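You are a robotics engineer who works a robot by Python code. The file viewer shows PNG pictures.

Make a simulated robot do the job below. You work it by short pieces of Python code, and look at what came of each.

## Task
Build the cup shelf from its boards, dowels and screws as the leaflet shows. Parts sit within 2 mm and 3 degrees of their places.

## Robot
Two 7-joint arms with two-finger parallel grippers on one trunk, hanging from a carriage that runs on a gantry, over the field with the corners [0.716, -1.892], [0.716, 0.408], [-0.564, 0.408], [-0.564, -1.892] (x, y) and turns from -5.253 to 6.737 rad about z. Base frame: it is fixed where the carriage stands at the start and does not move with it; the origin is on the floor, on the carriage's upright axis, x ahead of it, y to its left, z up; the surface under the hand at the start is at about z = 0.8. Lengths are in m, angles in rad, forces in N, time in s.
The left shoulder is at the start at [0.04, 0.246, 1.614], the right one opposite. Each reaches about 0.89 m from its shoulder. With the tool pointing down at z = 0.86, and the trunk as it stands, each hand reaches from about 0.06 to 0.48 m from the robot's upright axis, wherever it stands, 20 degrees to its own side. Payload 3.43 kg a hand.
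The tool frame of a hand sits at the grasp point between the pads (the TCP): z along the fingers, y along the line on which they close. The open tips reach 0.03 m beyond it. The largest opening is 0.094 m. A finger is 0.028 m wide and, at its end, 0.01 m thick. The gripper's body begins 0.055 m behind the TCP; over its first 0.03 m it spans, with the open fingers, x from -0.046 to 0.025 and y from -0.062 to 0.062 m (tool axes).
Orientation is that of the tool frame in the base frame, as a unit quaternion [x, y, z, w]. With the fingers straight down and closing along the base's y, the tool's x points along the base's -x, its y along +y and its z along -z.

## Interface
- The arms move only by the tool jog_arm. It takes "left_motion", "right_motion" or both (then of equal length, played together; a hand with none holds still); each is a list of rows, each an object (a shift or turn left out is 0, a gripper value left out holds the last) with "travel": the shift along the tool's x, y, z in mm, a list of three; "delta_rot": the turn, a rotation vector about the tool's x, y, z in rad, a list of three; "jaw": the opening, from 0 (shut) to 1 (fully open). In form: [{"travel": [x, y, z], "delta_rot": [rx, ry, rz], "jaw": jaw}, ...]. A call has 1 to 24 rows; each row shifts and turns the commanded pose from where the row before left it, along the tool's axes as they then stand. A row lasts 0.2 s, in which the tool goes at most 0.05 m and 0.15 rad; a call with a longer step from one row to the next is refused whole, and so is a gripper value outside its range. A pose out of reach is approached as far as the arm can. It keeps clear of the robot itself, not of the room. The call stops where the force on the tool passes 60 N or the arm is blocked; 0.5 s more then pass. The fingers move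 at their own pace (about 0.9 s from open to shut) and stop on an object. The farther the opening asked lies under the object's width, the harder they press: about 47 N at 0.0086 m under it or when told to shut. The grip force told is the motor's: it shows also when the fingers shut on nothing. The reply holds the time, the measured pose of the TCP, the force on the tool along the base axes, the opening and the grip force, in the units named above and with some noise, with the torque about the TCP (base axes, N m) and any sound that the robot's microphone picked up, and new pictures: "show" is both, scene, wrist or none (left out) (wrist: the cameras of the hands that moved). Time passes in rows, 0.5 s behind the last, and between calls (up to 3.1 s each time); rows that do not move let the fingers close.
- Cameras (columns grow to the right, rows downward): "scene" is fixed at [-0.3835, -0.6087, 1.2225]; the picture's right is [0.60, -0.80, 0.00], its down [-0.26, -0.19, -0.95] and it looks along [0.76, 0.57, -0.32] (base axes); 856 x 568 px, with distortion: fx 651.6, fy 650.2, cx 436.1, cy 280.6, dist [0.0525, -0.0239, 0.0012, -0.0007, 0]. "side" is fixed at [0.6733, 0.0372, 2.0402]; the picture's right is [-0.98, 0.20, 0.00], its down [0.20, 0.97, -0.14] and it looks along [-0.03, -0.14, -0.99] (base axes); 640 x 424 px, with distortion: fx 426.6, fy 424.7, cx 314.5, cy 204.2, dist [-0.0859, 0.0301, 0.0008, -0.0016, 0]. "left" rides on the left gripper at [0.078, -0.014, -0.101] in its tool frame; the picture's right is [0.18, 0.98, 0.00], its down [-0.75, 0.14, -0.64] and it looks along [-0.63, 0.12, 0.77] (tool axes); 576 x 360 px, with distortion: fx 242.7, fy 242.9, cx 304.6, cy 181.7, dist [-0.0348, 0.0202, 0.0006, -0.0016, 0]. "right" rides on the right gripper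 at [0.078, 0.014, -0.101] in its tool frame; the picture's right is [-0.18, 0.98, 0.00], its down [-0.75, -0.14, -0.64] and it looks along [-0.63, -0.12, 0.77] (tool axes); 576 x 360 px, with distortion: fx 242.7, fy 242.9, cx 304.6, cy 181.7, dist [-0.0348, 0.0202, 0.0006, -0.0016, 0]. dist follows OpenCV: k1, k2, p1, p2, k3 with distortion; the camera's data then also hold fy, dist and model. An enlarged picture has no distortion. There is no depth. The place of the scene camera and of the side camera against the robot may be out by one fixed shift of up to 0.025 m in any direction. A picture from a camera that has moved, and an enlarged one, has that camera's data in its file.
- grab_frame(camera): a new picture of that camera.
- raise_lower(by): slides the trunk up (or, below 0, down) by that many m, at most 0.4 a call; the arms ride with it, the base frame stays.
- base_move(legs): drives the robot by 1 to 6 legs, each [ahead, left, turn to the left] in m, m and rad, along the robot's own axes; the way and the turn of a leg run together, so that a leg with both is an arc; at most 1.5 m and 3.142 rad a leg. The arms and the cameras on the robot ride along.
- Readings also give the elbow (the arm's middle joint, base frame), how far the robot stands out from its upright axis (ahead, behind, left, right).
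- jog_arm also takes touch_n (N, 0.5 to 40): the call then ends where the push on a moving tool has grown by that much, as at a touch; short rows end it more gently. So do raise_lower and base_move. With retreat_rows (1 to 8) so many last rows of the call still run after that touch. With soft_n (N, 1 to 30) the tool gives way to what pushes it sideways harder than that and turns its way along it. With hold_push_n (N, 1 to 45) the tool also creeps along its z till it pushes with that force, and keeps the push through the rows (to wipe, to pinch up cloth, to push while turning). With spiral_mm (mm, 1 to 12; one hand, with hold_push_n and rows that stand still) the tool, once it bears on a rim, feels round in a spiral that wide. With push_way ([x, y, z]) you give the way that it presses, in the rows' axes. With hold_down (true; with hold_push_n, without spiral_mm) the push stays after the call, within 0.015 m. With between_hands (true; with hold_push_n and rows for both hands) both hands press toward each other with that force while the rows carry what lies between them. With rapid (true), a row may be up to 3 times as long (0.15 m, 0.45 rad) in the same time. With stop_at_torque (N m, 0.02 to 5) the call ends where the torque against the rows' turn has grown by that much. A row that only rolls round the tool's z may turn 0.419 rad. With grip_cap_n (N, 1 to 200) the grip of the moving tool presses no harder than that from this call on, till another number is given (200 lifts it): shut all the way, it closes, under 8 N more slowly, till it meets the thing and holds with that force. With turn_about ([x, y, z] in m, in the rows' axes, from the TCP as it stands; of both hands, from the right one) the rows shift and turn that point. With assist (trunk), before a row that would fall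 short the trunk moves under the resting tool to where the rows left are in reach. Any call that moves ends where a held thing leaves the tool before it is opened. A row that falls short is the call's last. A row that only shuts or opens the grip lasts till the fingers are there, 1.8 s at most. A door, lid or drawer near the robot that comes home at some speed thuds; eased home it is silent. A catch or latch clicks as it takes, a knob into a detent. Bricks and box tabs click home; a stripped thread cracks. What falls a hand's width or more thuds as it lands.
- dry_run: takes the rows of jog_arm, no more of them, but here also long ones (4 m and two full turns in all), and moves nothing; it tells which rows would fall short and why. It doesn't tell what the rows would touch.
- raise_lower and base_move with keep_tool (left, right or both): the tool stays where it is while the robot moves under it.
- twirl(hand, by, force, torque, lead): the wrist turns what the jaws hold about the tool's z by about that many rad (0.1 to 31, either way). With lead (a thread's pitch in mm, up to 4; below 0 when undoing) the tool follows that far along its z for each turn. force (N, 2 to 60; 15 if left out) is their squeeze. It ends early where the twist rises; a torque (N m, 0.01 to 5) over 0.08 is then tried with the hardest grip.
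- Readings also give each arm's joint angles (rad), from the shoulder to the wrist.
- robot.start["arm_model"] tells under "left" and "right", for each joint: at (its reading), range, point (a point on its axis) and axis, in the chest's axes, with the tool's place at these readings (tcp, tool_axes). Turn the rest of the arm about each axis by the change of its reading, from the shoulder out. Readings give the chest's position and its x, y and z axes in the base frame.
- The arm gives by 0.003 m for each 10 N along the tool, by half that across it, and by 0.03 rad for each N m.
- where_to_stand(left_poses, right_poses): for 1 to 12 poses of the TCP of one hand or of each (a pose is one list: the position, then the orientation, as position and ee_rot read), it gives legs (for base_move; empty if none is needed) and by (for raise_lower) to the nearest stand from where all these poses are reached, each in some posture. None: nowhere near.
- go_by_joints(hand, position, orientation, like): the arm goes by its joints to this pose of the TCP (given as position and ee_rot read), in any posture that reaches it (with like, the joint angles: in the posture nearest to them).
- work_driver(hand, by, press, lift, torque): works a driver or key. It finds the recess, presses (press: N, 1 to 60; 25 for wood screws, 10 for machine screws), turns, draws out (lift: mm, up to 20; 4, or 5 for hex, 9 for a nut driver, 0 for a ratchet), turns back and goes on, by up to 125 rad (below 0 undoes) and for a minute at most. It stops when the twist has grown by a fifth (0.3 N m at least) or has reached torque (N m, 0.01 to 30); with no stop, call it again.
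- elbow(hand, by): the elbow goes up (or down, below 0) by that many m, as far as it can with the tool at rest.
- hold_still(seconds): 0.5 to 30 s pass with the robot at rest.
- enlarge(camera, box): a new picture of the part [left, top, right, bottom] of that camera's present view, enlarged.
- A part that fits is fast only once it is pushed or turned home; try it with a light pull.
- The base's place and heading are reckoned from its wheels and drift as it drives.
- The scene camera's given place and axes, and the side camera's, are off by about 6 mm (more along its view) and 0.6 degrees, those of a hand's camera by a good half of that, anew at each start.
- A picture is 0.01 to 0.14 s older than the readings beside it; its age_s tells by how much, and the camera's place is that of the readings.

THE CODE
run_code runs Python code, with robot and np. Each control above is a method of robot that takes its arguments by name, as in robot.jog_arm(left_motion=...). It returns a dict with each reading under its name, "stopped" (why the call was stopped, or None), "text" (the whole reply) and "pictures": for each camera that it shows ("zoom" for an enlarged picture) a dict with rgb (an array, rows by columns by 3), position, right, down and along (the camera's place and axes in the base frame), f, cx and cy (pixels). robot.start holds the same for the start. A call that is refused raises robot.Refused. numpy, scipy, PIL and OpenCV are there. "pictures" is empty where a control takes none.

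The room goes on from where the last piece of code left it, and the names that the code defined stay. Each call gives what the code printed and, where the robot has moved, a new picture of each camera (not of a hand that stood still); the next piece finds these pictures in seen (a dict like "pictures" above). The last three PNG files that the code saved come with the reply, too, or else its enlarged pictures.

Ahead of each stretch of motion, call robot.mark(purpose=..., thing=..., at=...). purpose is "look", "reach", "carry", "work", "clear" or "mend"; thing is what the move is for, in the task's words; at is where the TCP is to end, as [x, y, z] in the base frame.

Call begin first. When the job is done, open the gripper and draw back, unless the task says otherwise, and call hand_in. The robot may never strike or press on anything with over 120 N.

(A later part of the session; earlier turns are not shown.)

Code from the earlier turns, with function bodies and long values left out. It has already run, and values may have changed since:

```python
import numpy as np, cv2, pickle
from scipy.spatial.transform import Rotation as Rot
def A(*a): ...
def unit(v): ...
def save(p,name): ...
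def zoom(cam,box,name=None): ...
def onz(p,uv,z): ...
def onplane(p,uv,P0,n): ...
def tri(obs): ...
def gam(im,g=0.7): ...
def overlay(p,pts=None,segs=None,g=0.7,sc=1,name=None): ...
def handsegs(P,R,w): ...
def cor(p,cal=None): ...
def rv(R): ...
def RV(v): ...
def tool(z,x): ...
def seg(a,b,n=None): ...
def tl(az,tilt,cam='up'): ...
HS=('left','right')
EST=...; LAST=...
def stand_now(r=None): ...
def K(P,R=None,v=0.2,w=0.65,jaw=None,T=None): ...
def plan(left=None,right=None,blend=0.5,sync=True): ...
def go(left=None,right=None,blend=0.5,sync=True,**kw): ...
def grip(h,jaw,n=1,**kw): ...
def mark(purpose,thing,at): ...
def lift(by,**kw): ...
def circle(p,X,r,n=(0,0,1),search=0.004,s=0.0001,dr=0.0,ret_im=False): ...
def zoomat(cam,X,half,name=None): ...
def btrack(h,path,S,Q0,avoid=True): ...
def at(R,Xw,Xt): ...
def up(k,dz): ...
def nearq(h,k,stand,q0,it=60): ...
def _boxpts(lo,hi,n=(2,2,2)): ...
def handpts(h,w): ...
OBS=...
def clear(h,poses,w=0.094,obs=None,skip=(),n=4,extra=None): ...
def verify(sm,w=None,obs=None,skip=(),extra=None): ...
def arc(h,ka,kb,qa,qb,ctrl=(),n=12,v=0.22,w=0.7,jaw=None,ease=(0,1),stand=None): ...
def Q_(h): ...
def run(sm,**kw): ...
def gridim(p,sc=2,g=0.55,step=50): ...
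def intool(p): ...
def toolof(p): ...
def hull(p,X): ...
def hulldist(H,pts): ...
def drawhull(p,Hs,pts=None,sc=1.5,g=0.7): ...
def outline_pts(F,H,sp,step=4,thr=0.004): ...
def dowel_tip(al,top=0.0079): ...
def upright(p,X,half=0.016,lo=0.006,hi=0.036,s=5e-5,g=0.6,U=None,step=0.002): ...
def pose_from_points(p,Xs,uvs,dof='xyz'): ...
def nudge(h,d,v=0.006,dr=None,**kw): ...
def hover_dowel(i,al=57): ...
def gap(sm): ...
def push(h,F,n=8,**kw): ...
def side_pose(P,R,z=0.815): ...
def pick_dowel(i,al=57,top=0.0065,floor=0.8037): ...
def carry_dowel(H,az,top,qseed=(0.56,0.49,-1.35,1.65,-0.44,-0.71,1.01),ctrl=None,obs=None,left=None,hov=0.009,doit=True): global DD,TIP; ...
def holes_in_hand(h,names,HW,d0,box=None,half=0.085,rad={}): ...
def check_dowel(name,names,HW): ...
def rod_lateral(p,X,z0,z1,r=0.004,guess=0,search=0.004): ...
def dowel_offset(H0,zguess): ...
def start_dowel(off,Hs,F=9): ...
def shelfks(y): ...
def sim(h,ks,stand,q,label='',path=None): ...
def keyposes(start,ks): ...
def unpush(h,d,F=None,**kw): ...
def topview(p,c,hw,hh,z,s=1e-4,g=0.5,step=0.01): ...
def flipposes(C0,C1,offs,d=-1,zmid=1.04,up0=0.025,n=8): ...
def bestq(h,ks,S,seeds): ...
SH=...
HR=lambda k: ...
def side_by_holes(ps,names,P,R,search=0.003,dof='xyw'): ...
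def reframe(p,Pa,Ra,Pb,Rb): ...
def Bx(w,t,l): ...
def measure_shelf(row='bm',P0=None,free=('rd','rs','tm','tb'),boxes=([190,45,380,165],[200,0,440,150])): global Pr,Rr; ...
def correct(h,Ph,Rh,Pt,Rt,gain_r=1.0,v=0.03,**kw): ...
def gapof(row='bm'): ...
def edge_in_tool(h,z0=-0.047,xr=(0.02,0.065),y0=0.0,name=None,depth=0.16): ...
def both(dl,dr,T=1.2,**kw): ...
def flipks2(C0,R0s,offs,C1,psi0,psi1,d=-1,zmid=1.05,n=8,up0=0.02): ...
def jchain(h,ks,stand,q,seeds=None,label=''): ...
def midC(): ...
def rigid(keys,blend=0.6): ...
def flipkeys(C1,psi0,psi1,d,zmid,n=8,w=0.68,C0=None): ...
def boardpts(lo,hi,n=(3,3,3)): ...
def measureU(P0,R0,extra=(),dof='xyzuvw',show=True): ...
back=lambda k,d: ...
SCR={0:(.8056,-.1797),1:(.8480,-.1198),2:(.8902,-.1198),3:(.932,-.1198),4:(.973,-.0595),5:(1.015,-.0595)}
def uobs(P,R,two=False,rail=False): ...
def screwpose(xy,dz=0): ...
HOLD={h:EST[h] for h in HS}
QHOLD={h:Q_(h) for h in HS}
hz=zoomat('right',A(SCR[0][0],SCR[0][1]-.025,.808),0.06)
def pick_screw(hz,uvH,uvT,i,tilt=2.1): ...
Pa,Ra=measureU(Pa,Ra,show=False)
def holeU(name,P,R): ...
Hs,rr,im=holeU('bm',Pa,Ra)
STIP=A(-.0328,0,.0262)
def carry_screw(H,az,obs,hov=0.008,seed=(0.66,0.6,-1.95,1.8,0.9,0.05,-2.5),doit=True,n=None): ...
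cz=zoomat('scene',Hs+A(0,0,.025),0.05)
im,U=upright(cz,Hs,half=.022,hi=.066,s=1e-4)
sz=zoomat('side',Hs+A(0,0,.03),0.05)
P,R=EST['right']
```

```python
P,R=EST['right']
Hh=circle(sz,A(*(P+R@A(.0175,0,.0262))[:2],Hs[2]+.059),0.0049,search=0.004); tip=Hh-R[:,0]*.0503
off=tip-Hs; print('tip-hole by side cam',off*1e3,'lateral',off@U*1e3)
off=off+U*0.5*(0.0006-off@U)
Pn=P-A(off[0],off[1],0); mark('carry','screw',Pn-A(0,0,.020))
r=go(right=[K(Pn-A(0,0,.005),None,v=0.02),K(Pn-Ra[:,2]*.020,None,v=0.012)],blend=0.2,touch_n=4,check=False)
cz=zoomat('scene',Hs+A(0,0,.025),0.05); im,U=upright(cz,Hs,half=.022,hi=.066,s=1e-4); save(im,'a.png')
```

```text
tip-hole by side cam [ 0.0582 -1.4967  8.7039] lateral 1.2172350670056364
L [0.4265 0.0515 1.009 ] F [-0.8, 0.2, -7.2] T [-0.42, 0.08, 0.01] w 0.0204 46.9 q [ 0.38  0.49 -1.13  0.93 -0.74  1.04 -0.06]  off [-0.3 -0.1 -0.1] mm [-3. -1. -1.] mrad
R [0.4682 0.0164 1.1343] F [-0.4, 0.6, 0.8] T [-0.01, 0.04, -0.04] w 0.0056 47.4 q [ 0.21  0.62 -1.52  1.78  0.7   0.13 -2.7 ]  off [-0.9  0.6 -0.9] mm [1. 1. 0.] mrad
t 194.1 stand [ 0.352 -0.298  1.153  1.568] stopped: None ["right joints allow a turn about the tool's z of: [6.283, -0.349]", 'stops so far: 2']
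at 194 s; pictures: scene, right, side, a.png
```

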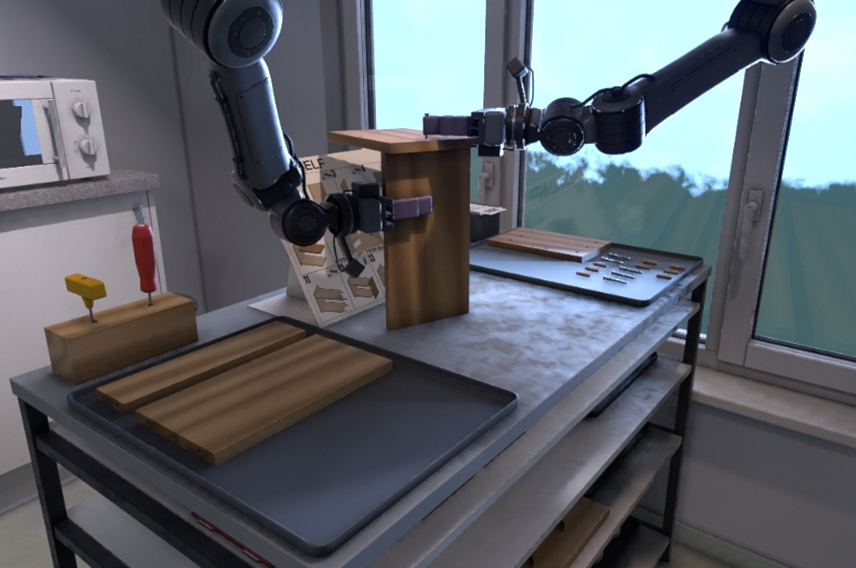

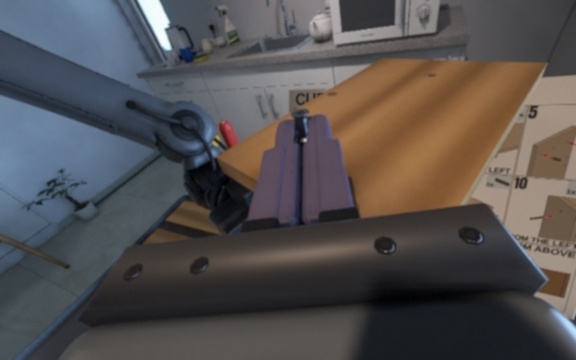

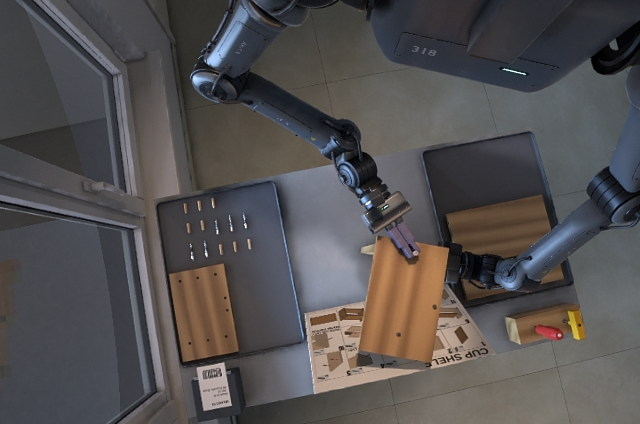

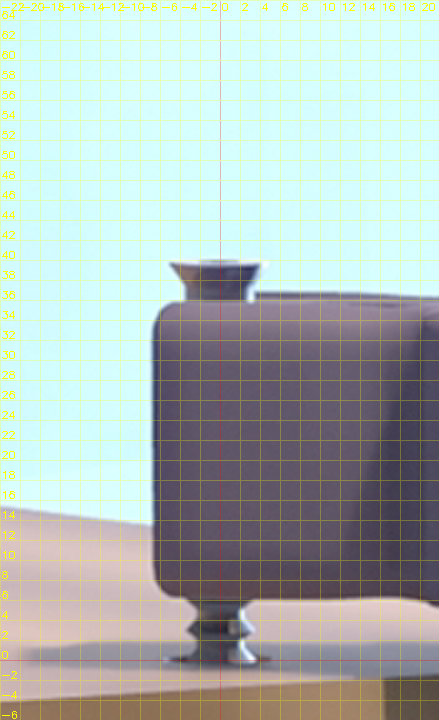

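```python
def _surf(lo,hi,step=0.006):
    lo=np.minimum(lo,hi).astype(float),np.maximum(lo,hi).astype(float); lo,hi=lo
    n=[max(2,int(np.ceil((b-a)/step))+1) for a,b in zip(lo,hi)]; X=_boxpts(lo,hi,n)
    return X[(np.isclose(X,lo)|np.isclose(X,hi)).any(1)]
_hp=handpts
def handpts(h,w):
    cy=-0.014 if h=='left' else 0.014; parts={}
    parts['tips']=np.vstack([_surf(A(-.014,s*w/2,0),A(.014,s*(w/2+.010),.03),.007) for s in (1,-1)])
    parts['fingers']=np.vstack([_surf(A(-.014,s*w/2,-.055),A(.014,s*(w/2+.015),0),.008) for s in (1,-1)])
    parts['body']=np.vstack([_surf(A(-.025,-.056,-.11),A(.025,.056,-.055),.01),_surf(A(-.047,-.022,-.095),A(-.02,.022,-.055),.01)])
    a=np.linspace(0,2*np.pi,16,endpoint=False)
    parts['wrist']=np.array([[r*np.cos(t),r*np.sin(t),z] for z,r in ((-.12,.042),(-.135,.045),(-.15,.045),(-.17,.055),(-.19,.062),(-.21,.06),(-.23,.05)) for t in a])
    parts['cam']=np.vstack([np.array([[.087,cy,-.111]])+0.024*np.array([unit(v) for v in _boxpts((-1,-1,-1),(1,1,1),(3,3,3)) if np.any(v)]),np.linspace(A(.04,cy,-.13),A(.08,cy,-.12),4)])
    return parts
def gap(sm):
    from scipy.spatial import cKDTree
    n=len(next(iter(sm.values()))[0]); ps={h:(sm[h][0] if h in sm else [EST[h]]*n) for h in HS}; pts={h:np.vstack(list(handpts(h,0.03).values())) for h in HS}
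    t=cKDTree(pts['left']); d=[t.query((pts['right']@b[1].T+b[0]-a[0])@a[1])[0].min() for a,b in zip(ps['left'],ps['right'])]; return round(float(min(d)),3),int(np.argmin(d))
def screwobs(H,hgt=0.04): return {'screw':(H+A(0,0,hgt/2),np.eye(3),A(.005,.005,hgt/2))}
kH=HOLD['right']; kH=(kH[0]+A(0,0.0005,0.0005),kH[1])
k1=up(back(EST['right'],.045),.004); k2=back(kH,.095)
ks=[K(None,None,T=0.6,jaw=0.24),K(k1,v=0.1)]+arc('right',k1,k2,Q_('right'),QHOLD['right'],ctrl=[k1[0]+A(.06,-.05,-.01),k2[0]+A(.02,-.04,.03)],jaw=0.42,w=0.7)+[K(back(kH,.02),v=0.12),K(kH,v=0.05)]
sm=plan(right=ks); verify(sm,w={'right':.04},obs={**uobs(Pa,Ra),**screwobs(Hs)}); print(gap(sm))
for i in (2,4,6,8,10,12,14,16,18,20,22): print(i,clear('right',[sm['right'][0][i]],.04 if i>6 else .022,{**uobs(Pa,Ra),**screwobs(Hs)},n=2))
```

```text
right 36 rows; margin 0.29 at 4 q end [ 0.45  0.36 -1.27  0.9  -0.59  0.98  0.06] elbow z min 1.28
     [(-0.0057, 'tips', 'sideU', 8), (0.0057, 'fingers', 'sideU', 6), (0.0077, 'body', 'sideU', 0), (0.009, 'body', 'shelfU', 35)]
(0.007, 35)
2 [(0.004, 'tips', 'screw', 0), (0.0063, 'tips', 'sideU', 0)]
4 [(0.0078, 'fingers', 'sideU', 0), (0.0078, 'tips', 'sideU', 0)]
6 [(0.0063, 'tips', 'sideU', 0), (0.0096, 'fingers', 'sideU', 0)]
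8 [(-0.0057, 'tips', 'sideU', 0), (0.0139, 'tips', 'shelfU', 0)]
10 [(0.0017, 'tips', 'sideU', 0), (0.0135, 'tips', 'shelfU', 0)]
12 [(0.0145, 'tips', 'sideU', 0), (0.0191, 'tips', 'shelfU', 0)]
14 [(0.0166, 'tips', 'sideU', 0), (0.0264, 'tips', 'shelfU', 0)]
16 [(0.0197, 'tips', 'sideU', 0), (0.028, 'tips', 'shelfU', 0)]
18 [(0.0256, 'tips', 'sideU', 0), (0.0269, 'tips', 'shelfU', 0)]
20 [(0.0284, 'tips', 'shelfU', 0), (0.032, 'tips', 'sideU', 0)]
22 [(0.0278, 'tips', 'shelfU', 0), (0.0416, 'tips', 'sideU', 0)]
at 194 s; pictures: none, as the robot has not moved
```

```python
k1=up(back(EST['right'],.075),.006); k2=back(kH,.10)
ks=[K(None,None,T=0.6,jaw=0.24),K(k1,v=0.12)]+arc('right',k1,k2,Q_('right'),QHOLD['right'],ctrl=[k1[0]+A(.04,-.05,0),k2[0]+A(.03,-.05,.03)],jaw=0.42,w=0.74)+[K(back(kH,.02),v=0.12),K(kH,v=0.05)]
sm=plan(right=ks); verify(sm,w={'right':.04},obs={**uobs(Pa,Ra),**screwobs(Hs)})
c=clear('right',sm['right'][0][7:-4],.04,{**uobs(Pa,Ra),**screwobs(Hs)}); print(c); assert c[0][0]>0.009
mark('reach','bottom shelf (front edge)',kH[0])
r=run(sm)
Pe,im=edge_in_tool('right',name='b.png')
cz=zoomat('scene',Hs+A(0,0,.025),0.05); im,U=upright(cz,Hs,half=.022,hi=.046,s=8e-5); save(im,'a.png')
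```

```text
right 36 rows; margin 0.28 at 5 q end [ 0.46  0.36 -1.28  0.9  -0.57  0.99  0.08] elbow z min 1.28
     [(0.0063, 'tips', 'sideU', 0), (0.0064, 'fingers', 'sideU', 0), (0.0077, 'body', 'sideU', 0), (0.009, 'body', 'shelfU', 35)]
[(0.0102, 'tips', 'sideU', 0), (0.0115, 'fingers', 'shelfU', 24), (0.0115, 'tips', 'shelfU', 23), (0.0308, 'fingers', 'sideU', 0)]
L [0.4265 0.0513 1.0092] F [0.8, 0.8, -5.9] T [-0.36, 0.02, 0.02] w 0.0204 47.3 q [ 0.38  0.49 -1.13  0.93 -0.74  1.04 -0.06]  off [ 0.  -0.1  0.3] mm [-1. -0.  1.] mrad
R [0.4881 0.0263 1.0094] F [0.0, 0.2, -0.3] T [-0.05, 0.0, -0.03] w 0.0394 0.1 q [ 0.46  0.36 -1.27  0.9  -0.59  0.98  0.07]  off [-1.  -0.3  1.2] mm [ 9. -0.  3.] mrad
t 202.7 stand [ 0.352 -0.299  1.153  1.567] stopped: None ["right joints allow a turn about the tool's z of: [3.665, -4.712]", 'stops so far: 2']
right edge in tool mm [  0.       0.9109 -44.9545]
at 203 s; pictures: scene, right, side, b.png, a.png
```

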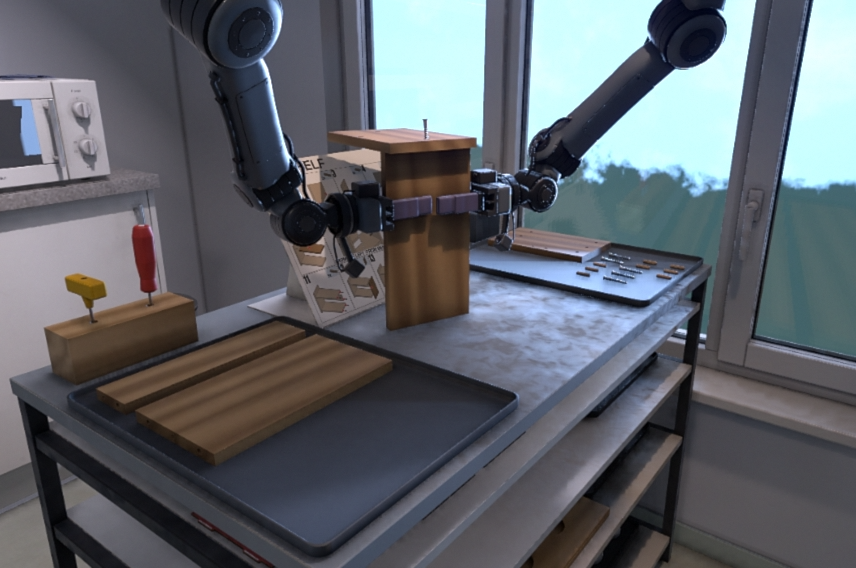

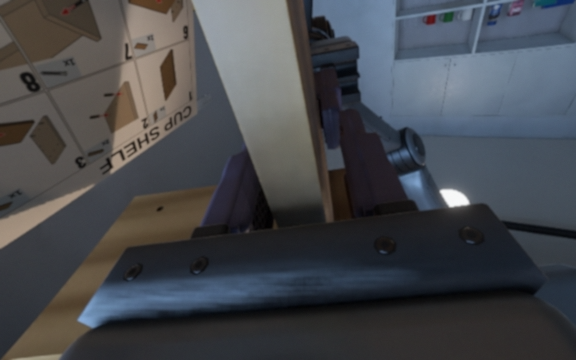

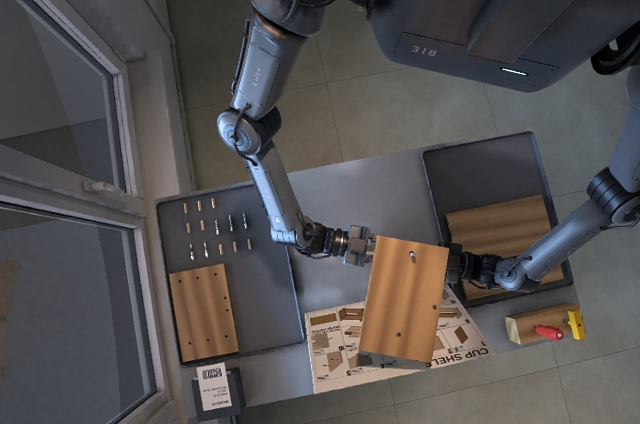

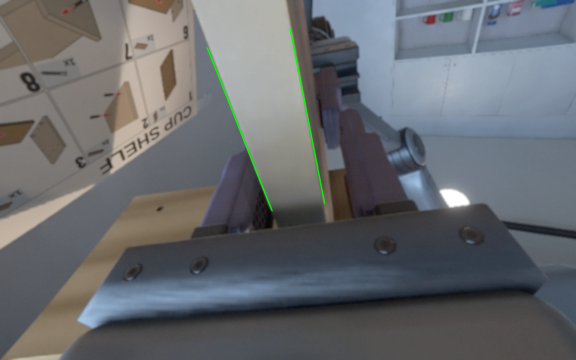

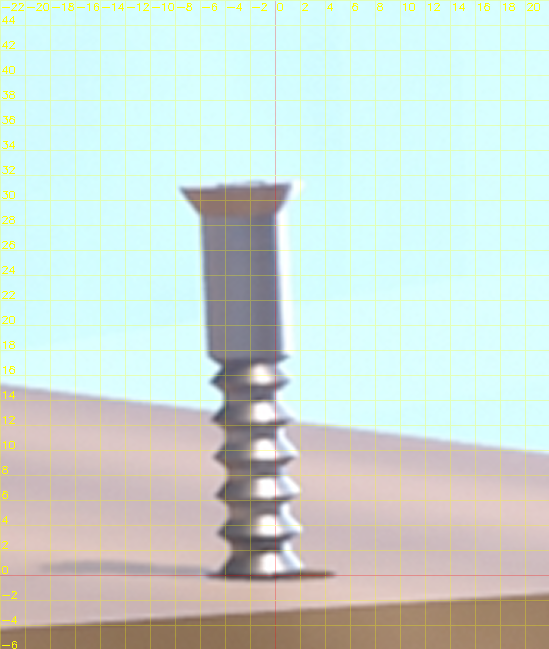

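```python
r=grip('right',0.0)
kc=zoomat('scene',A(0.022,0.316,0.905),0.06); kd=zoomat('side',A(0.022,0.316,0.915),0.06)
save(gridim(kc,sc=1.3,g=.7),'a.png'); save(gridim(kd,sc=1.7,g=.7),'b.png')
```

```text
L [0.4264 0.0514 1.0092] F [-0.7, 0.3, -4.5] T [-0.33, 0.09, -0.01] w 0.0204 46.9 q [ 0.38  0.49 -1.13  0.93 -0.74  1.04 -0.06]  off [-0.1  0.1  0. ] mm [-2. -3. -1.] mrad
R [0.4878 0.0259 1.0089] F [-1.1, -0.1, -0.7] T [-0.04, -0.02, 0.03] w 0.0202 47.2 q [ 0.46  0.36 -1.27  0.9  -0.59  0.99  0.07]  off [-0.3 -0.4 -0.5] mm [-10.   6.  -3.] mrad
t 203.5 stand [ 0.352 -0.299  1.153  1.567] stopped: None ["right joints allow a turn about the tool's z of: [3.665, -4.712]", 'stops so far: 2']
Traceback (most recent call last):
  File "code133", line 3, in <module>
    save(gridim(kc,sc=1.3,g=.7),'a.png'); save(gridim(kd,sc=1.7,g=.7),'b.png')
         ~~~~~~^^^^^^^^^^^^^^^^
  File "code50", line 6, in gridim
    for u in range(0,W,step): cv2.line(ov,(int((u+.5)*sc),0),(int((u+.5)*sc),H*sc),(255,255,0),1); cv2.putText(im,str(u),(int(u*sc)+2,10),0,.35,(255,255,0),1)
                              ~~~~~~~~^^^^^^^^^^^^^^^^^^^^^^^^^^^^^^^^^^^^^^^^^^^^^^^^^^^^^^^^^^^
cv2.error: OpenCV(4.12.0) :-1: error: (-5:Bad argument) in function 'line'
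> Overload resolution failed:
>  - Can't parse 'pt2'. Sequence item with index 1 has a wrong type
>  - Can't parse 'pt2'. Sequence item with index 1 has a wrong type
at 204 s; pictures: scene, right, side, 420_zoom.png, 422_zoom.png
```

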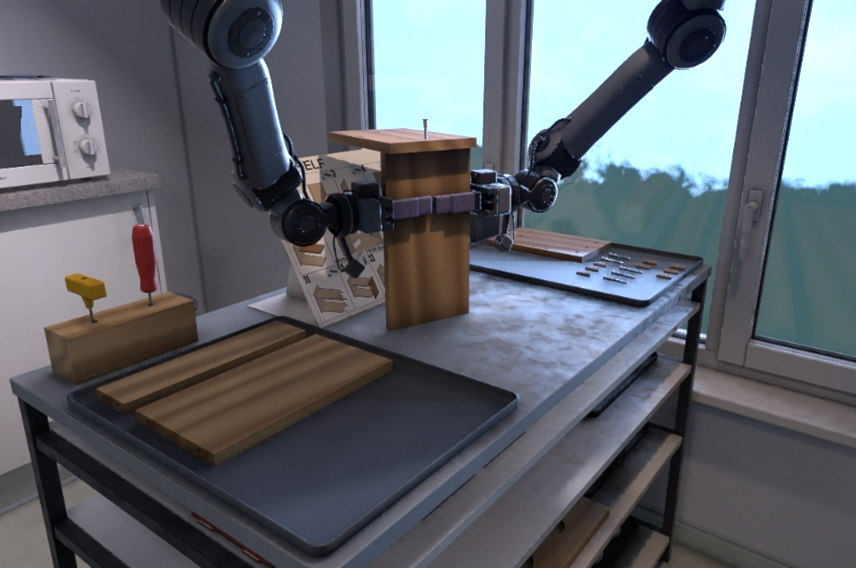

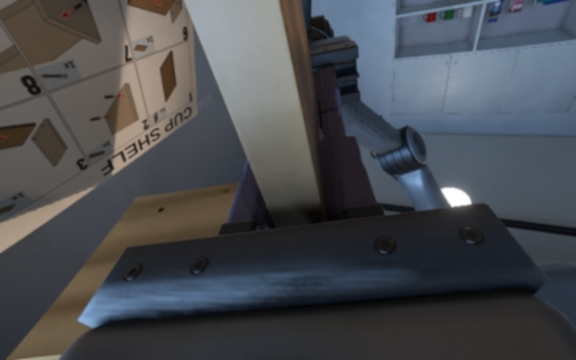

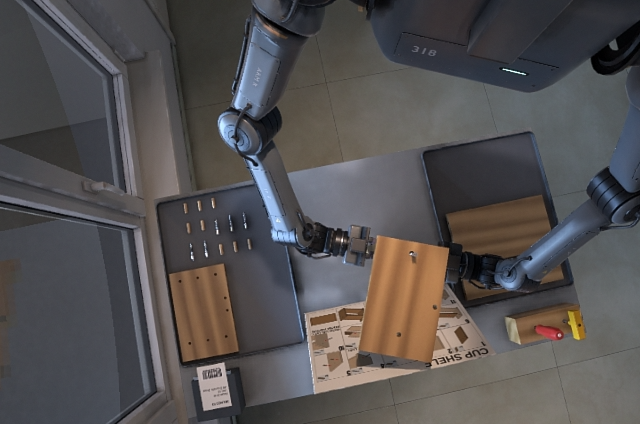

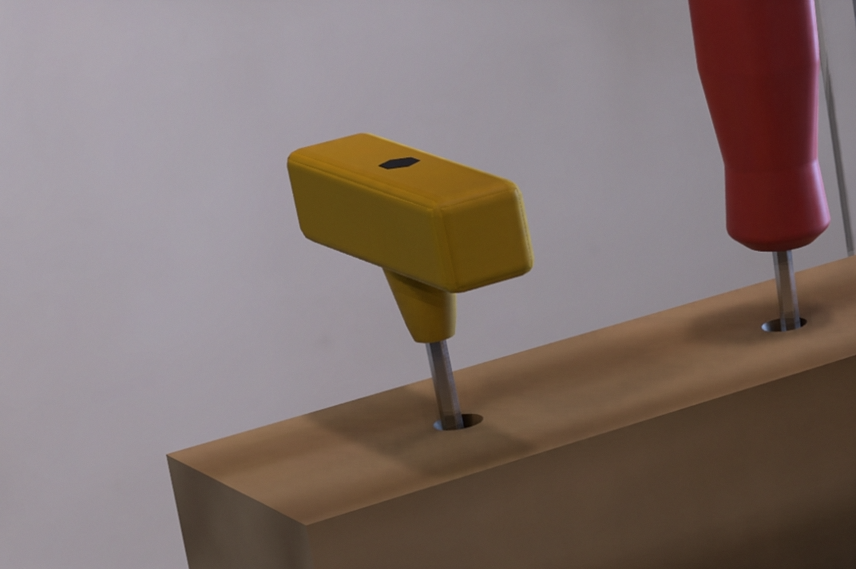

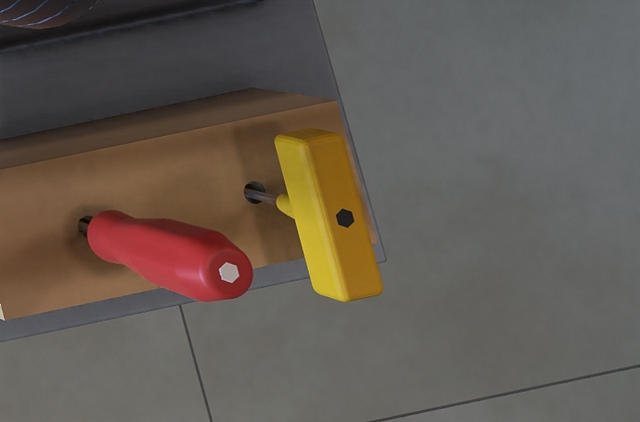

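```python
def yellowness(p):
    im=cv2.GaussianBlur(np.asarray(p['rgb'],np.float32),(0,0),0.8); return ((im[...,0]+im[...,1]-2*im[...,2])/(im.sum(2)+30)).astype(np.float32)
c,d_=cor(kc),cor(kd)
T0,res_=tri([(c,(399,162.5)),(d_,(344.5,217.5))]); H0,res2_=tri([(c,(458,422)),(d_,(255,192))]); print(T0,res_,H0,res2_)
N0,res3_=tri([(c,(435,340)),(d_,(282,203))]); print(N0,res3_)
def keypts(P,R,w,l,hh,rr=0.0025):
    sph=np.array([unit(v) for v in _boxpts((-1,-1,-1),(1,1,1),(5,5,5)) if np.abs(v).max()==1])*rr
    cs=_boxpts((-w/2+rr,-l/2+rr,-hh+rr),(w/2-rr,l/2-rr,-rr)); return (cs[:,None]+sph).reshape(-1,3)@R.T+P
def fit_key(views,P,R,dims,free_dims=False):
    x=np.zeros(9); sig=A(.003,.003,.003,.1,.1,.1,*([.003]*3 if free_dims else [1e-6]*3))
    fnk=lambda x:keypts(P+x[:3],RV(x[3:6])@R,*(dims+x[6:]))
    Fs=[yellowness(p) for p in views]
    for sp in (16,7,3):
        pts=[outline_pts(F,hull(p,fnk(x)),sp,thr=0.01) for p,F in zip(views,Fs)]
        f=lambda y:np.concatenate([hulldist(hull(p,fnk(y*sig)),t) for p,t in zip(views,pts)]+[y])
        y=x/sig
        for it in range(8):
            r0=f(y); J=np.array([(f(y+0.02*e)-r0)/0.02 for e in np.eye(9)]).T; w=1/(1+(r0/(0.25*sp))**2); w[-9:]=1
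            y=y-np.linalg.solve(J.T@(J*w[:,None]),J.T@(w*r0))
        x=y*sig
    Pn,Rn=P+x[:3],RV(x[3:6])@R; print('key top',Pn,'rpy',np.round(Rot.from_matrix(Rn).as_euler('xyz',degrees=True),2),'dims',dims+x[6:],'med px',np.median(np.abs(r0)).round(2))
    return Pn,Rn,dims+x[6:]
PK,RK,KD=fit_key([c,d_],T0,np.eye(3),A(.02,.07,.02),True)
ax=[(PK,PK-RK[:,2]*.1)]
im1=drawhull(dict(c,rgb=overlay(c,segs=ax,g=1)),[hull(c,keypts(PK,RK,*KD))],sc=1); im2=drawhull(dict(d_,rgb=overlay(d_,segs=ax,g=1)),[hull(d_,keypts(PK,RK,*KD))],sc=1.3)
save(im1,'a.png'); save(im2,'b.png')
```

```text
[0.0212 0.3176 0.9358] [0.0001 0.0001] [0.0228 0.3146 0.8694] [0.0001 0.0001]
[0.0224 0.3173 0.8901] [0.0003 0.0003]
key top [0.0213 0.3178 0.935 ] rpy [-1.38 -0.84 -0.06] dims [0.021  0.0755 0.0227] med px 0.19
at 204 s; pictures: a.png, b.png
```

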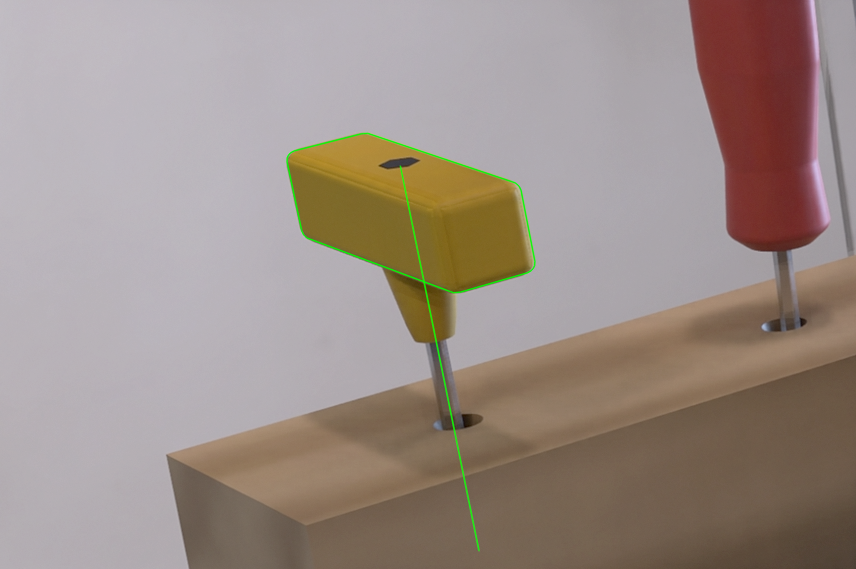

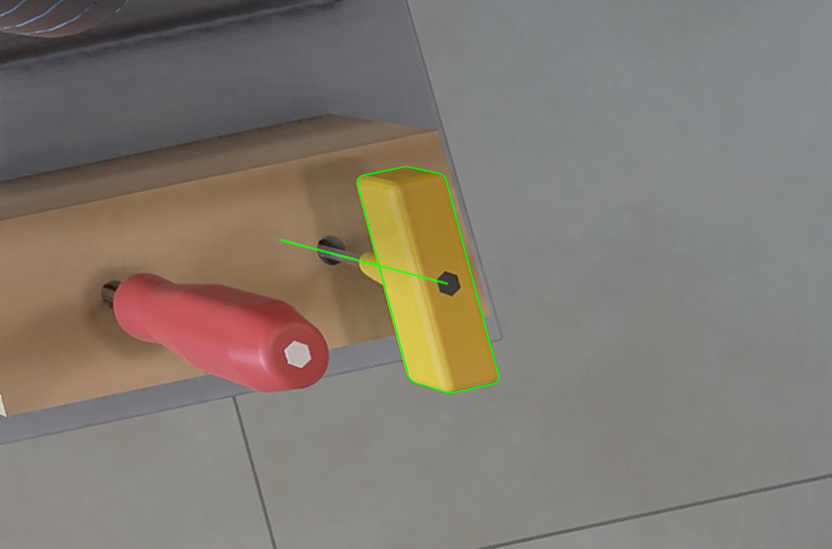

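```python
OBS['red']=(A(.111,.3145,.93),np.eye(3),A(.018,.017,.067))
OBS['shelf2']=(A(.114,.034,.811),np.eye(3),A(.15,.08,.008)); OBS['rail']=(A(.114,.1745,.811),np.eye(3),A(.15,.035,.008))
def keyobs(): return {'key':(PK-RK[:,2]*.0114,RK,A(.0105,.038,.0114))}
def keypose(P,R,depth=0.030): return (P-R[:,2]*depth,tool(-R[:,2],R[:,1]))
HOLD['left']=EST['left']
kk=keypose(PK,RK); kh=back(kk,.075)
qi,e,m=nearq('left',kh,stand_now(),[1.05,0.7,-2.1,0.9,-0.6,0.3,-0.9]); print(qi,e,m)
kb=back(EST['left'],.09)
for qq in (qi,A(1.05,0.72,-2.1,1.05,-0.62,0.2,-0.88)):
    ks=[K(None,None,T=0.5,jaw=0.42),K(kb,v=0.14)]+arc('left',kb,back(kh,.02),Q_('left'),qq,ctrl=[kb[0]+A(-.14,.04,0.0),kh[0]+A(0,-.08,.07)],jaw=0.48,w=0.7)+[K(kh,v=0.08)]
    sm=plan(left=ks); verify(sm,w={'left':.045},obs={**uobs(Pa,Ra),**keyobs()})
    print(clear('left',sm['left'][0][8:],.045,{**uobs(Pa,Ra),**keyobs()}))
    M,Q,E_=btrack('left',sm['left'][0]+seg(kh,kk),[stand_now()],Q_('left')); print(M.min(),Q[-1,0])
```

```text
[ 0.8716  0.9256 -1.525   0.8335 -0.9266  0.0568 -1.2454] 1.0702882646857643e-08 0.5394367465568606
left 24 rows; margin 0.47 at 23 q end [ 0.96  0.93 -1.74  0.87 -0.85  0.14 -1.14] elbow z min 1.28
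     [(0.0076, 'body', 'shelfU', 0), (0.0143, 'tips', 'shelfU', 0), (0.0144, 'fingers', 'shelfU', 0), (0.0191, 'tips', 'red', 18)]
[(0.0191, 'tips', 'red', 10), (0.0192, 'tips', 'key', 15), (0.0334, 'fingers', 'red', 12), (0.0423, 'body', 'red', 15)]
-0.1757392618526015 [ 0.8139  0.5496 -1.9517  0.2243 -0.672   0.4994 -1.1142]
left 24 rows; margin 0.48 at 6 q end [ 1.04  0.92 -1.92  0.9  -0.77  0.21 -1.04] elbow z min 1.28
     [(0.0076, 'body', 'shelfU', 0), (0.0143, 'tips', 'shelfU', 0), (0.0144, 'fingers', 'shelfU', 0), (0.0192, 'tips', 'key', 23)]
[(0.0192, 'tips', 'key', 15), (0.0201, 'tips', 'red', 10), (0.0332, 'cam', 'red', 4), (0.0332, 'fingers', 'red', 10)]
-0.06473510578352759 [ 0.8412  0.5981 -2.0083  0.3353 -0.6265  0.4782 -1.0382]
at 204 s; pictures: none, as the robot has not moved
```

```python
mark('reach','hex key',kk[0])
r=run(sm)
def key_in_tool(P0,R0,names=('a.png','b.png')):
    """the key as the hand camera and the scene camera see it, and the true place of the tool"""
    hz=zoom('left',[180,40,420,190]); P,R=toolof(hz); q=cor(hz)
    Pk,Rk,_=fit_key([q],P0,R0,KD)
    print('key top in tool mm',R.T@(Pk-P)*1e3,'turn deg',np.degrees(rv(R.T@keypose(Pk,Rk)[1])))
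    save(drawhull(q,[hull(q,keypts(Pk,Rk,*KD))],sc=1.3),names[0])
    cz=zoomat('scene',P0+A(0,0,.01),0.08); overlay(cor(cz),segs=handsegs(P,R,LAST['left_grip_width']),name=names[1])
    return Pk,Rk,P,R
Pk,Rk,P,R=key_in_tool(PK,RK); print((Pk-PK)*1e3)
```

```text
L [0.0211 0.3198 0.9819] F [0.5, 0.2, 1.7] T [-0.01, 0.0, -0.02] w 0.045 0.1 q [ 1.03  0.93 -1.87  0.9  -0.8   0.18 -1.07]  off [0.5 1.  1.9] mm [ 4.  3. -2.] mrad
R [0.4884 0.026  1.0082] F [0.0, 0.0, 0.5] T [-0.34, 0.18, -0.05] w 0.0203 47.5 q [ 0.45  0.36 -1.27  0.9  -0.59  0.98  0.08]  off [ 1.3  0.2 -1.5] mm [-7. -0.  2.] mrad
t 210.1 stand [ 0.352 -0.299  1.153  1.567] stopped: None ["left joints allow a turn about the tool's z of: [2.269, -6.283]", 'stops so far: 2']
key top [0.0232 0.3164 0.9369] rpy [0.07 1.19 0.11] dims [0.021  0.0755 0.0227] med px 0.32
key top in tool mm [-2.6443  0.4884 46.7242] turn deg [ 1.9018  1.2691 -0.1039]
[ 1.9737 -1.3715  1.8453]
at 210 s; pictures: scene, right, left, side, a.png, b.png
```

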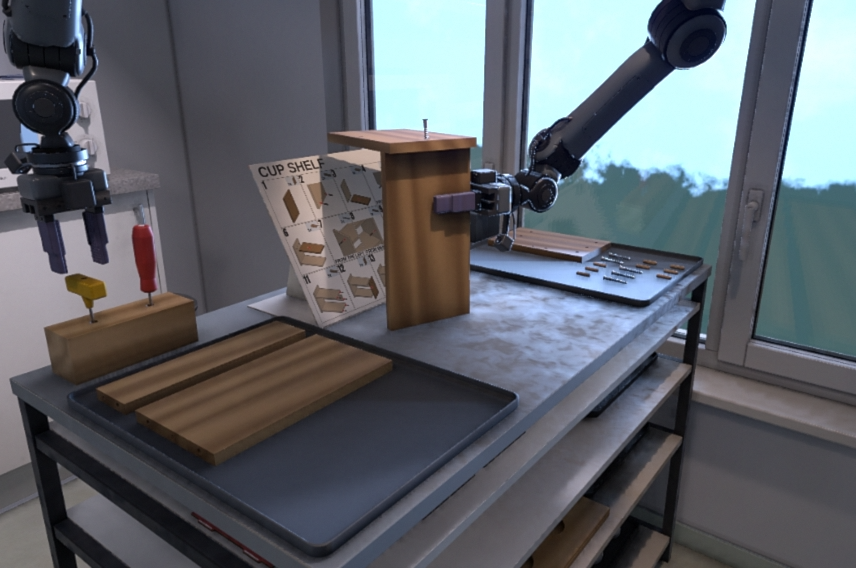

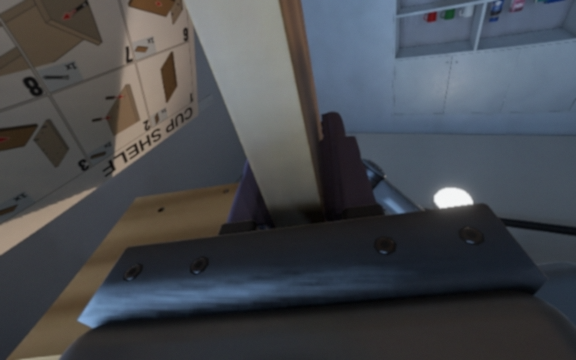

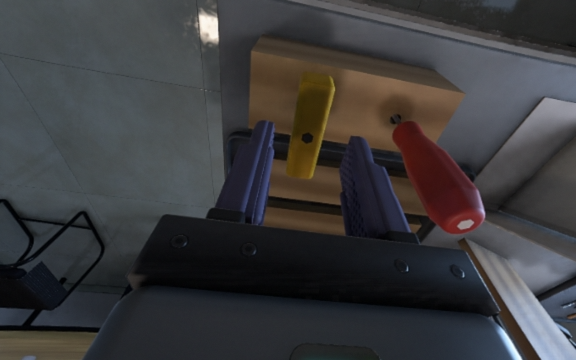

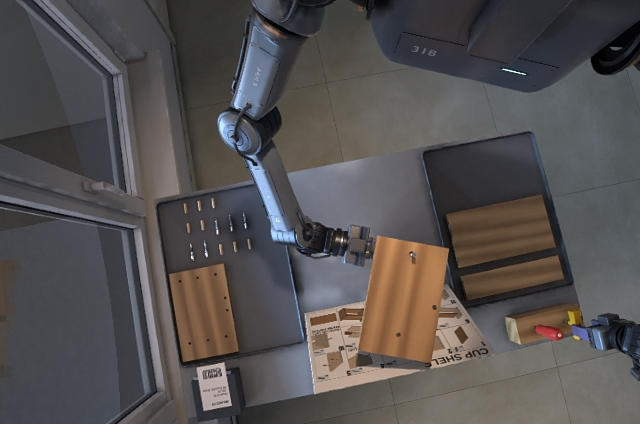

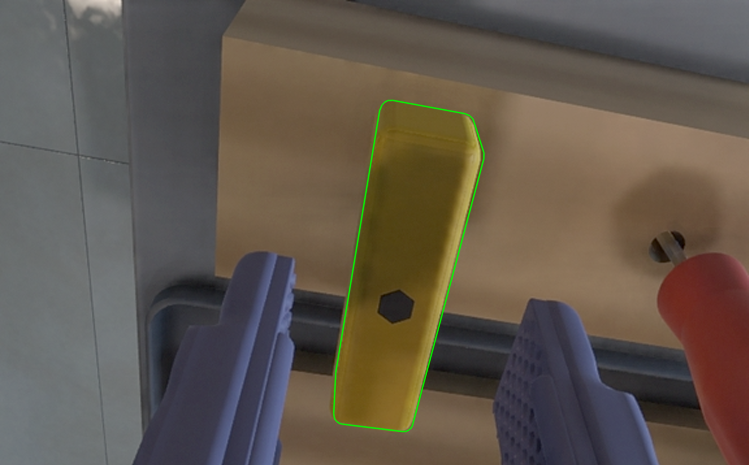

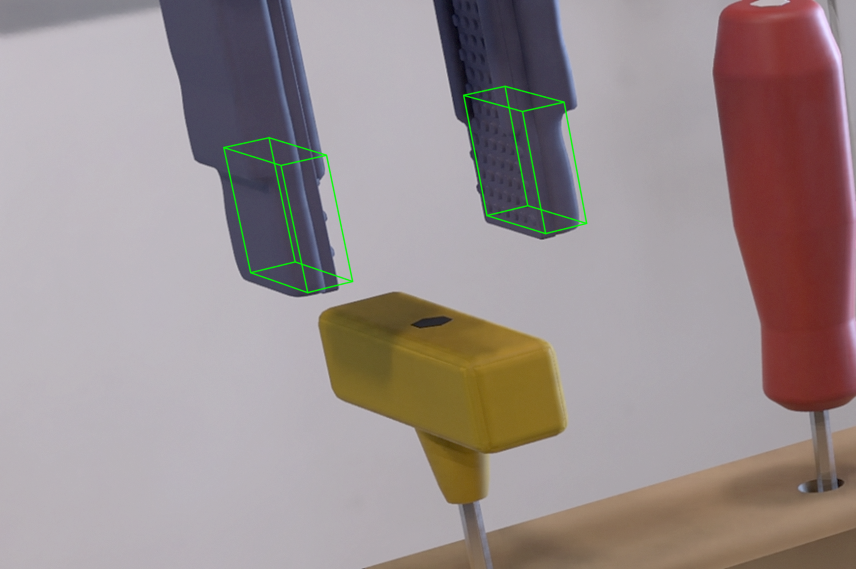

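```python
offK=(Pk-PK)+(EST['left'][0]-P); print(offK)
r=lift(-0.035,keep_tool='right')
kt=(kk[0]+offK,kk[1])
r=go(left=[K(back(kt,.02),v=0.05,w=0.2),K(kt,v=0.04)],blend=0.3,jaw=None) if False else go(left=[K(back(kt,.02),v=0.05,w=0.2,jaw=0.4),K(kt,v=0.04)],blend=0.3)
hz=zoom('left',[150,0,480,230]); save(gam(hz['rgb']),'a.png')
cz=zoomat('scene',PK+A(0,0,-.02),0.08); P,R=toolof(hz); overlay(cor(cz),segs=handsegs(P-offK,R,LAST['left_grip_width']),name='b.png')
Pk2,Rk2,_=fit_key([cor(hz)],PK+offK,RK,KD); print('key top in tool mm',R.T@(Pk2-P)*1e3,'turn deg',np.degrees(rv(R.T@keypose(Pk2,Rk2)[1])))
```

```text
[ 0.0009 -0.0016  0.0002]
L [0.0214 0.3198 0.9468] F [1.0, 0.5, -0.2] T [0.02, -0.02, 0.0] w 0.045 0.1 q [ 1.03  0.92 -1.89  0.89 -0.78  0.19 -1.06]  off [ 0.7 -0.1 -0.3] mm [-0.  0.  3.] mrad
R [0.4889 0.0266 1.008 ] F [1.3, -0.3, -0.2] T [-0.31, 0.22, -0.06] w 0.0203 47.0 q [ 0.42  0.44 -1.2   1.1  -0.6   0.88  0.13]  off [ 1.   1.3 -0.4] mm [-2.  1.  2.] mrad
t 211.3 stand [ 0.351 -0.3    1.153  1.535] stopped: None ['stops so far: 2']
L [0.0227 0.3157 0.9051] F [-0.7, 0.6, -0.8] T [0.03, -0.03, -0.01] w 0.0373 0.0 q [ 0.94  0.8  -1.9   0.7  -0.71  0.27 -1.07]  off [ 0.1  0.5 -0.4] mm [3. 2. 1.] mrad
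R [0.4891 0.027  1.0079] F [2.2, -0.8, 3.0] T [-0.65, -0.61, -0.06] w 0.0203 47.6 q [ 0.42  0.44 -1.2   1.1  -0.6   0.88  0.13]  off [ 0.4  0.7 -0.2] mm [ 0.  0. -0.] mrad
t 213.1 stand [ 0.351 -0.3    1.153  1.534] stopped: None ["left joints allow a turn about the tool's z of: [2.269, -6.283]", 'stops so far: 2']
key top [0.0217 0.3179 0.9367] rpy [-0.56 -1.77 -1.33] dims [0.021  0.0755 0.0227] med px 0.68
key top in tool mm [  0.943   -1.6841 -31.56  ] turn deg [-1.0611  0.6522  1.3106]
at 213 s; pictures: scene, right, left, side, a.png, b.png
```

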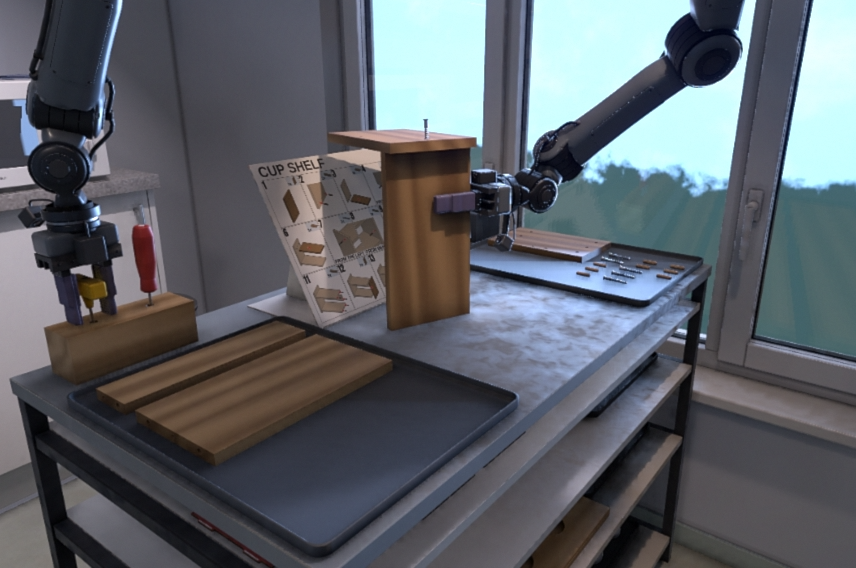

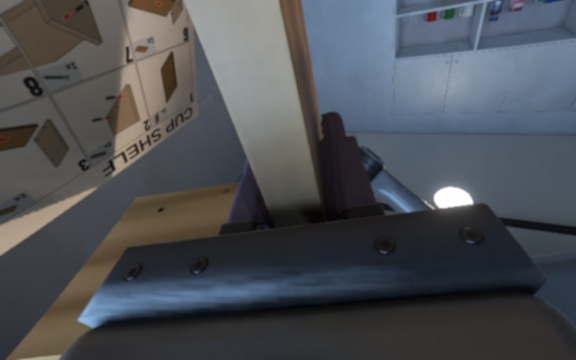

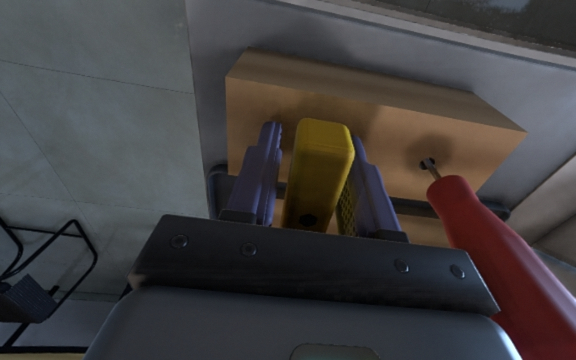

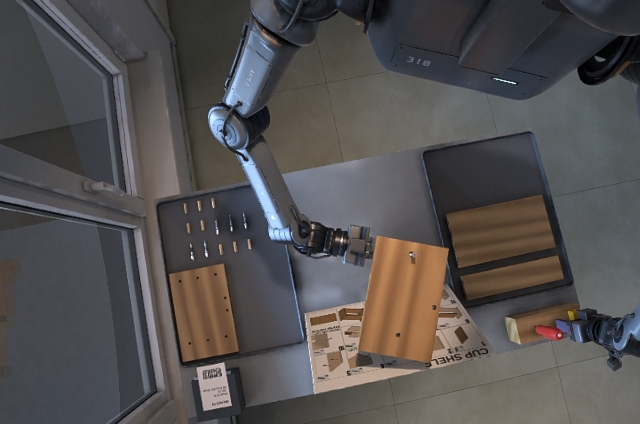

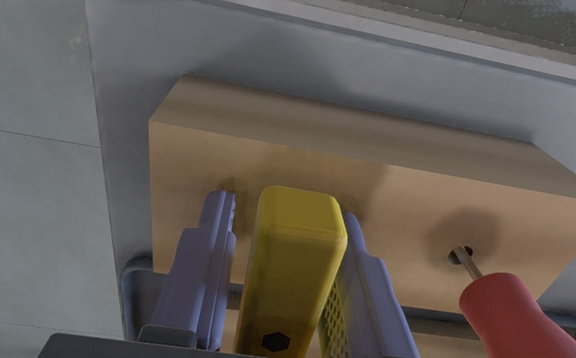

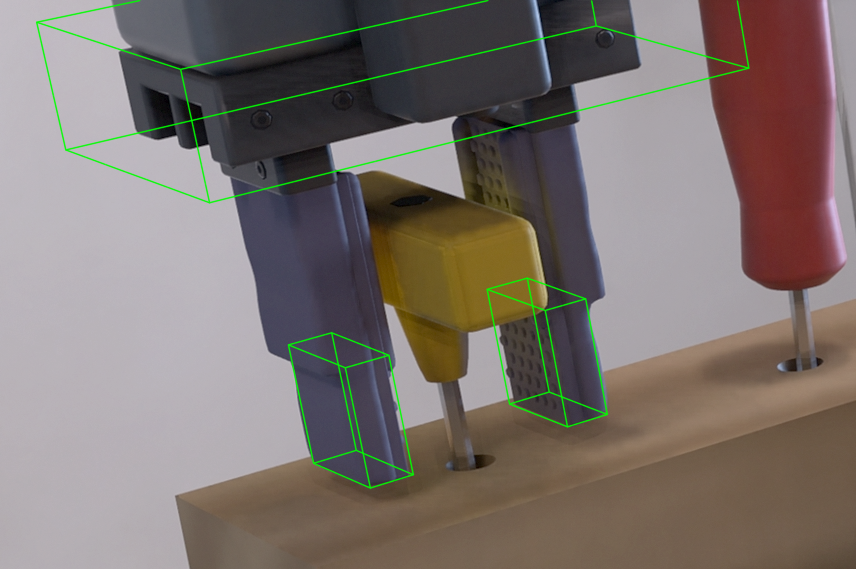

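```python
print('hex mark in tool',onz(intool(hz),(275,341),-.031)*1e3 if False else R.T@(onplane(cor(hz),(275,341),P-R[:,2]*.031,R[:,2])-P)*1e3)
r=grip('left',0.0)
KEYHOME=EST['left']
mark('carry','hex key',Hs+A(0,0,.12))
r=go(left=[K(back(EST['left'],.085),v=0.09)],blend=0.3)
hz=zoom('left',[220,60,400,172]); save(gam(hz['rgb']),'a.png')
cz=zoomat('scene',EST['left'][0]+A(0,0,-.035),0.095); P,R=toolof(hz); overlay(cor(cz),segs=handsegs(P-offK,R,LAST['left_grip_width'])+[(P-offK,P-offK+R[:,2]*.1)],name='b.png')
dz=zoomat('side',EST['left'][0]+A(0,0,-.05),0.06); overlay(cor(dz),segs=[(P-offK,P-offK+R[:,2]*.1)],name='c.png')
```

```text
hex mark in tool [  1.4308  -1.2664 -31.    ]
L [0.0225 0.3161 0.9049] F [-0.2, -0.3, -0.2] T [0.0, 0.03, 0.02] w 0.0256 47.1 q [ 0.94  0.8  -1.9   0.69 -0.71  0.27 -1.07]  off [-0.3  0.7 -0.4] mm [1. 1. 1.] mrad
R [0.4893 0.0271 1.0079] F [1.3, -0.3, 2.1] T [-0.65, -0.64, -0.06] w 0.0203 47.0 q [ 0.42  0.44 -1.2   1.1  -0.6   0.88  0.13]  off [0.3 0.3 0. ] mm [-1.  0.  1.] mrad
t 214.2 stand [ 0.351 -0.3    1.153  1.534] stopped: None ["left joints allow a turn about the tool's z of: [2.269, -6.283]", 'stops so far: 2']
L [0.0208 0.318  0.9899] F [-0.1, 0.2, -0.6] T [0.0, -0.01, 0.01] w 0.0256 47.3 q [ 1.11  1.03 -1.85  1.07 -0.87  0.12 -1.05]  off [-1.3  0.1  0.1] mm [1. 1. 0.] mrad
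R [0.4892 0.0272 1.0079] F [0.8, 0.1, 0.0] T [-0.26, 0.37, -0.01] w 0.0203 47.6 q [ 0.42  0.44 -1.2   1.1  -0.6   0.88  0.13]  off [-0.1  0.2  0.1] mm [-1.  0.  1.] mrad
t 216.0 stand [ 0.351 -0.3    1.153  1.534] stopped: None ["left joints allow a turn about the tool's z of: [2.269, -4.538]", 'stops so far: 2']
at 216 s; pictures: scene, left, side, a.png, b.png, c.png
```

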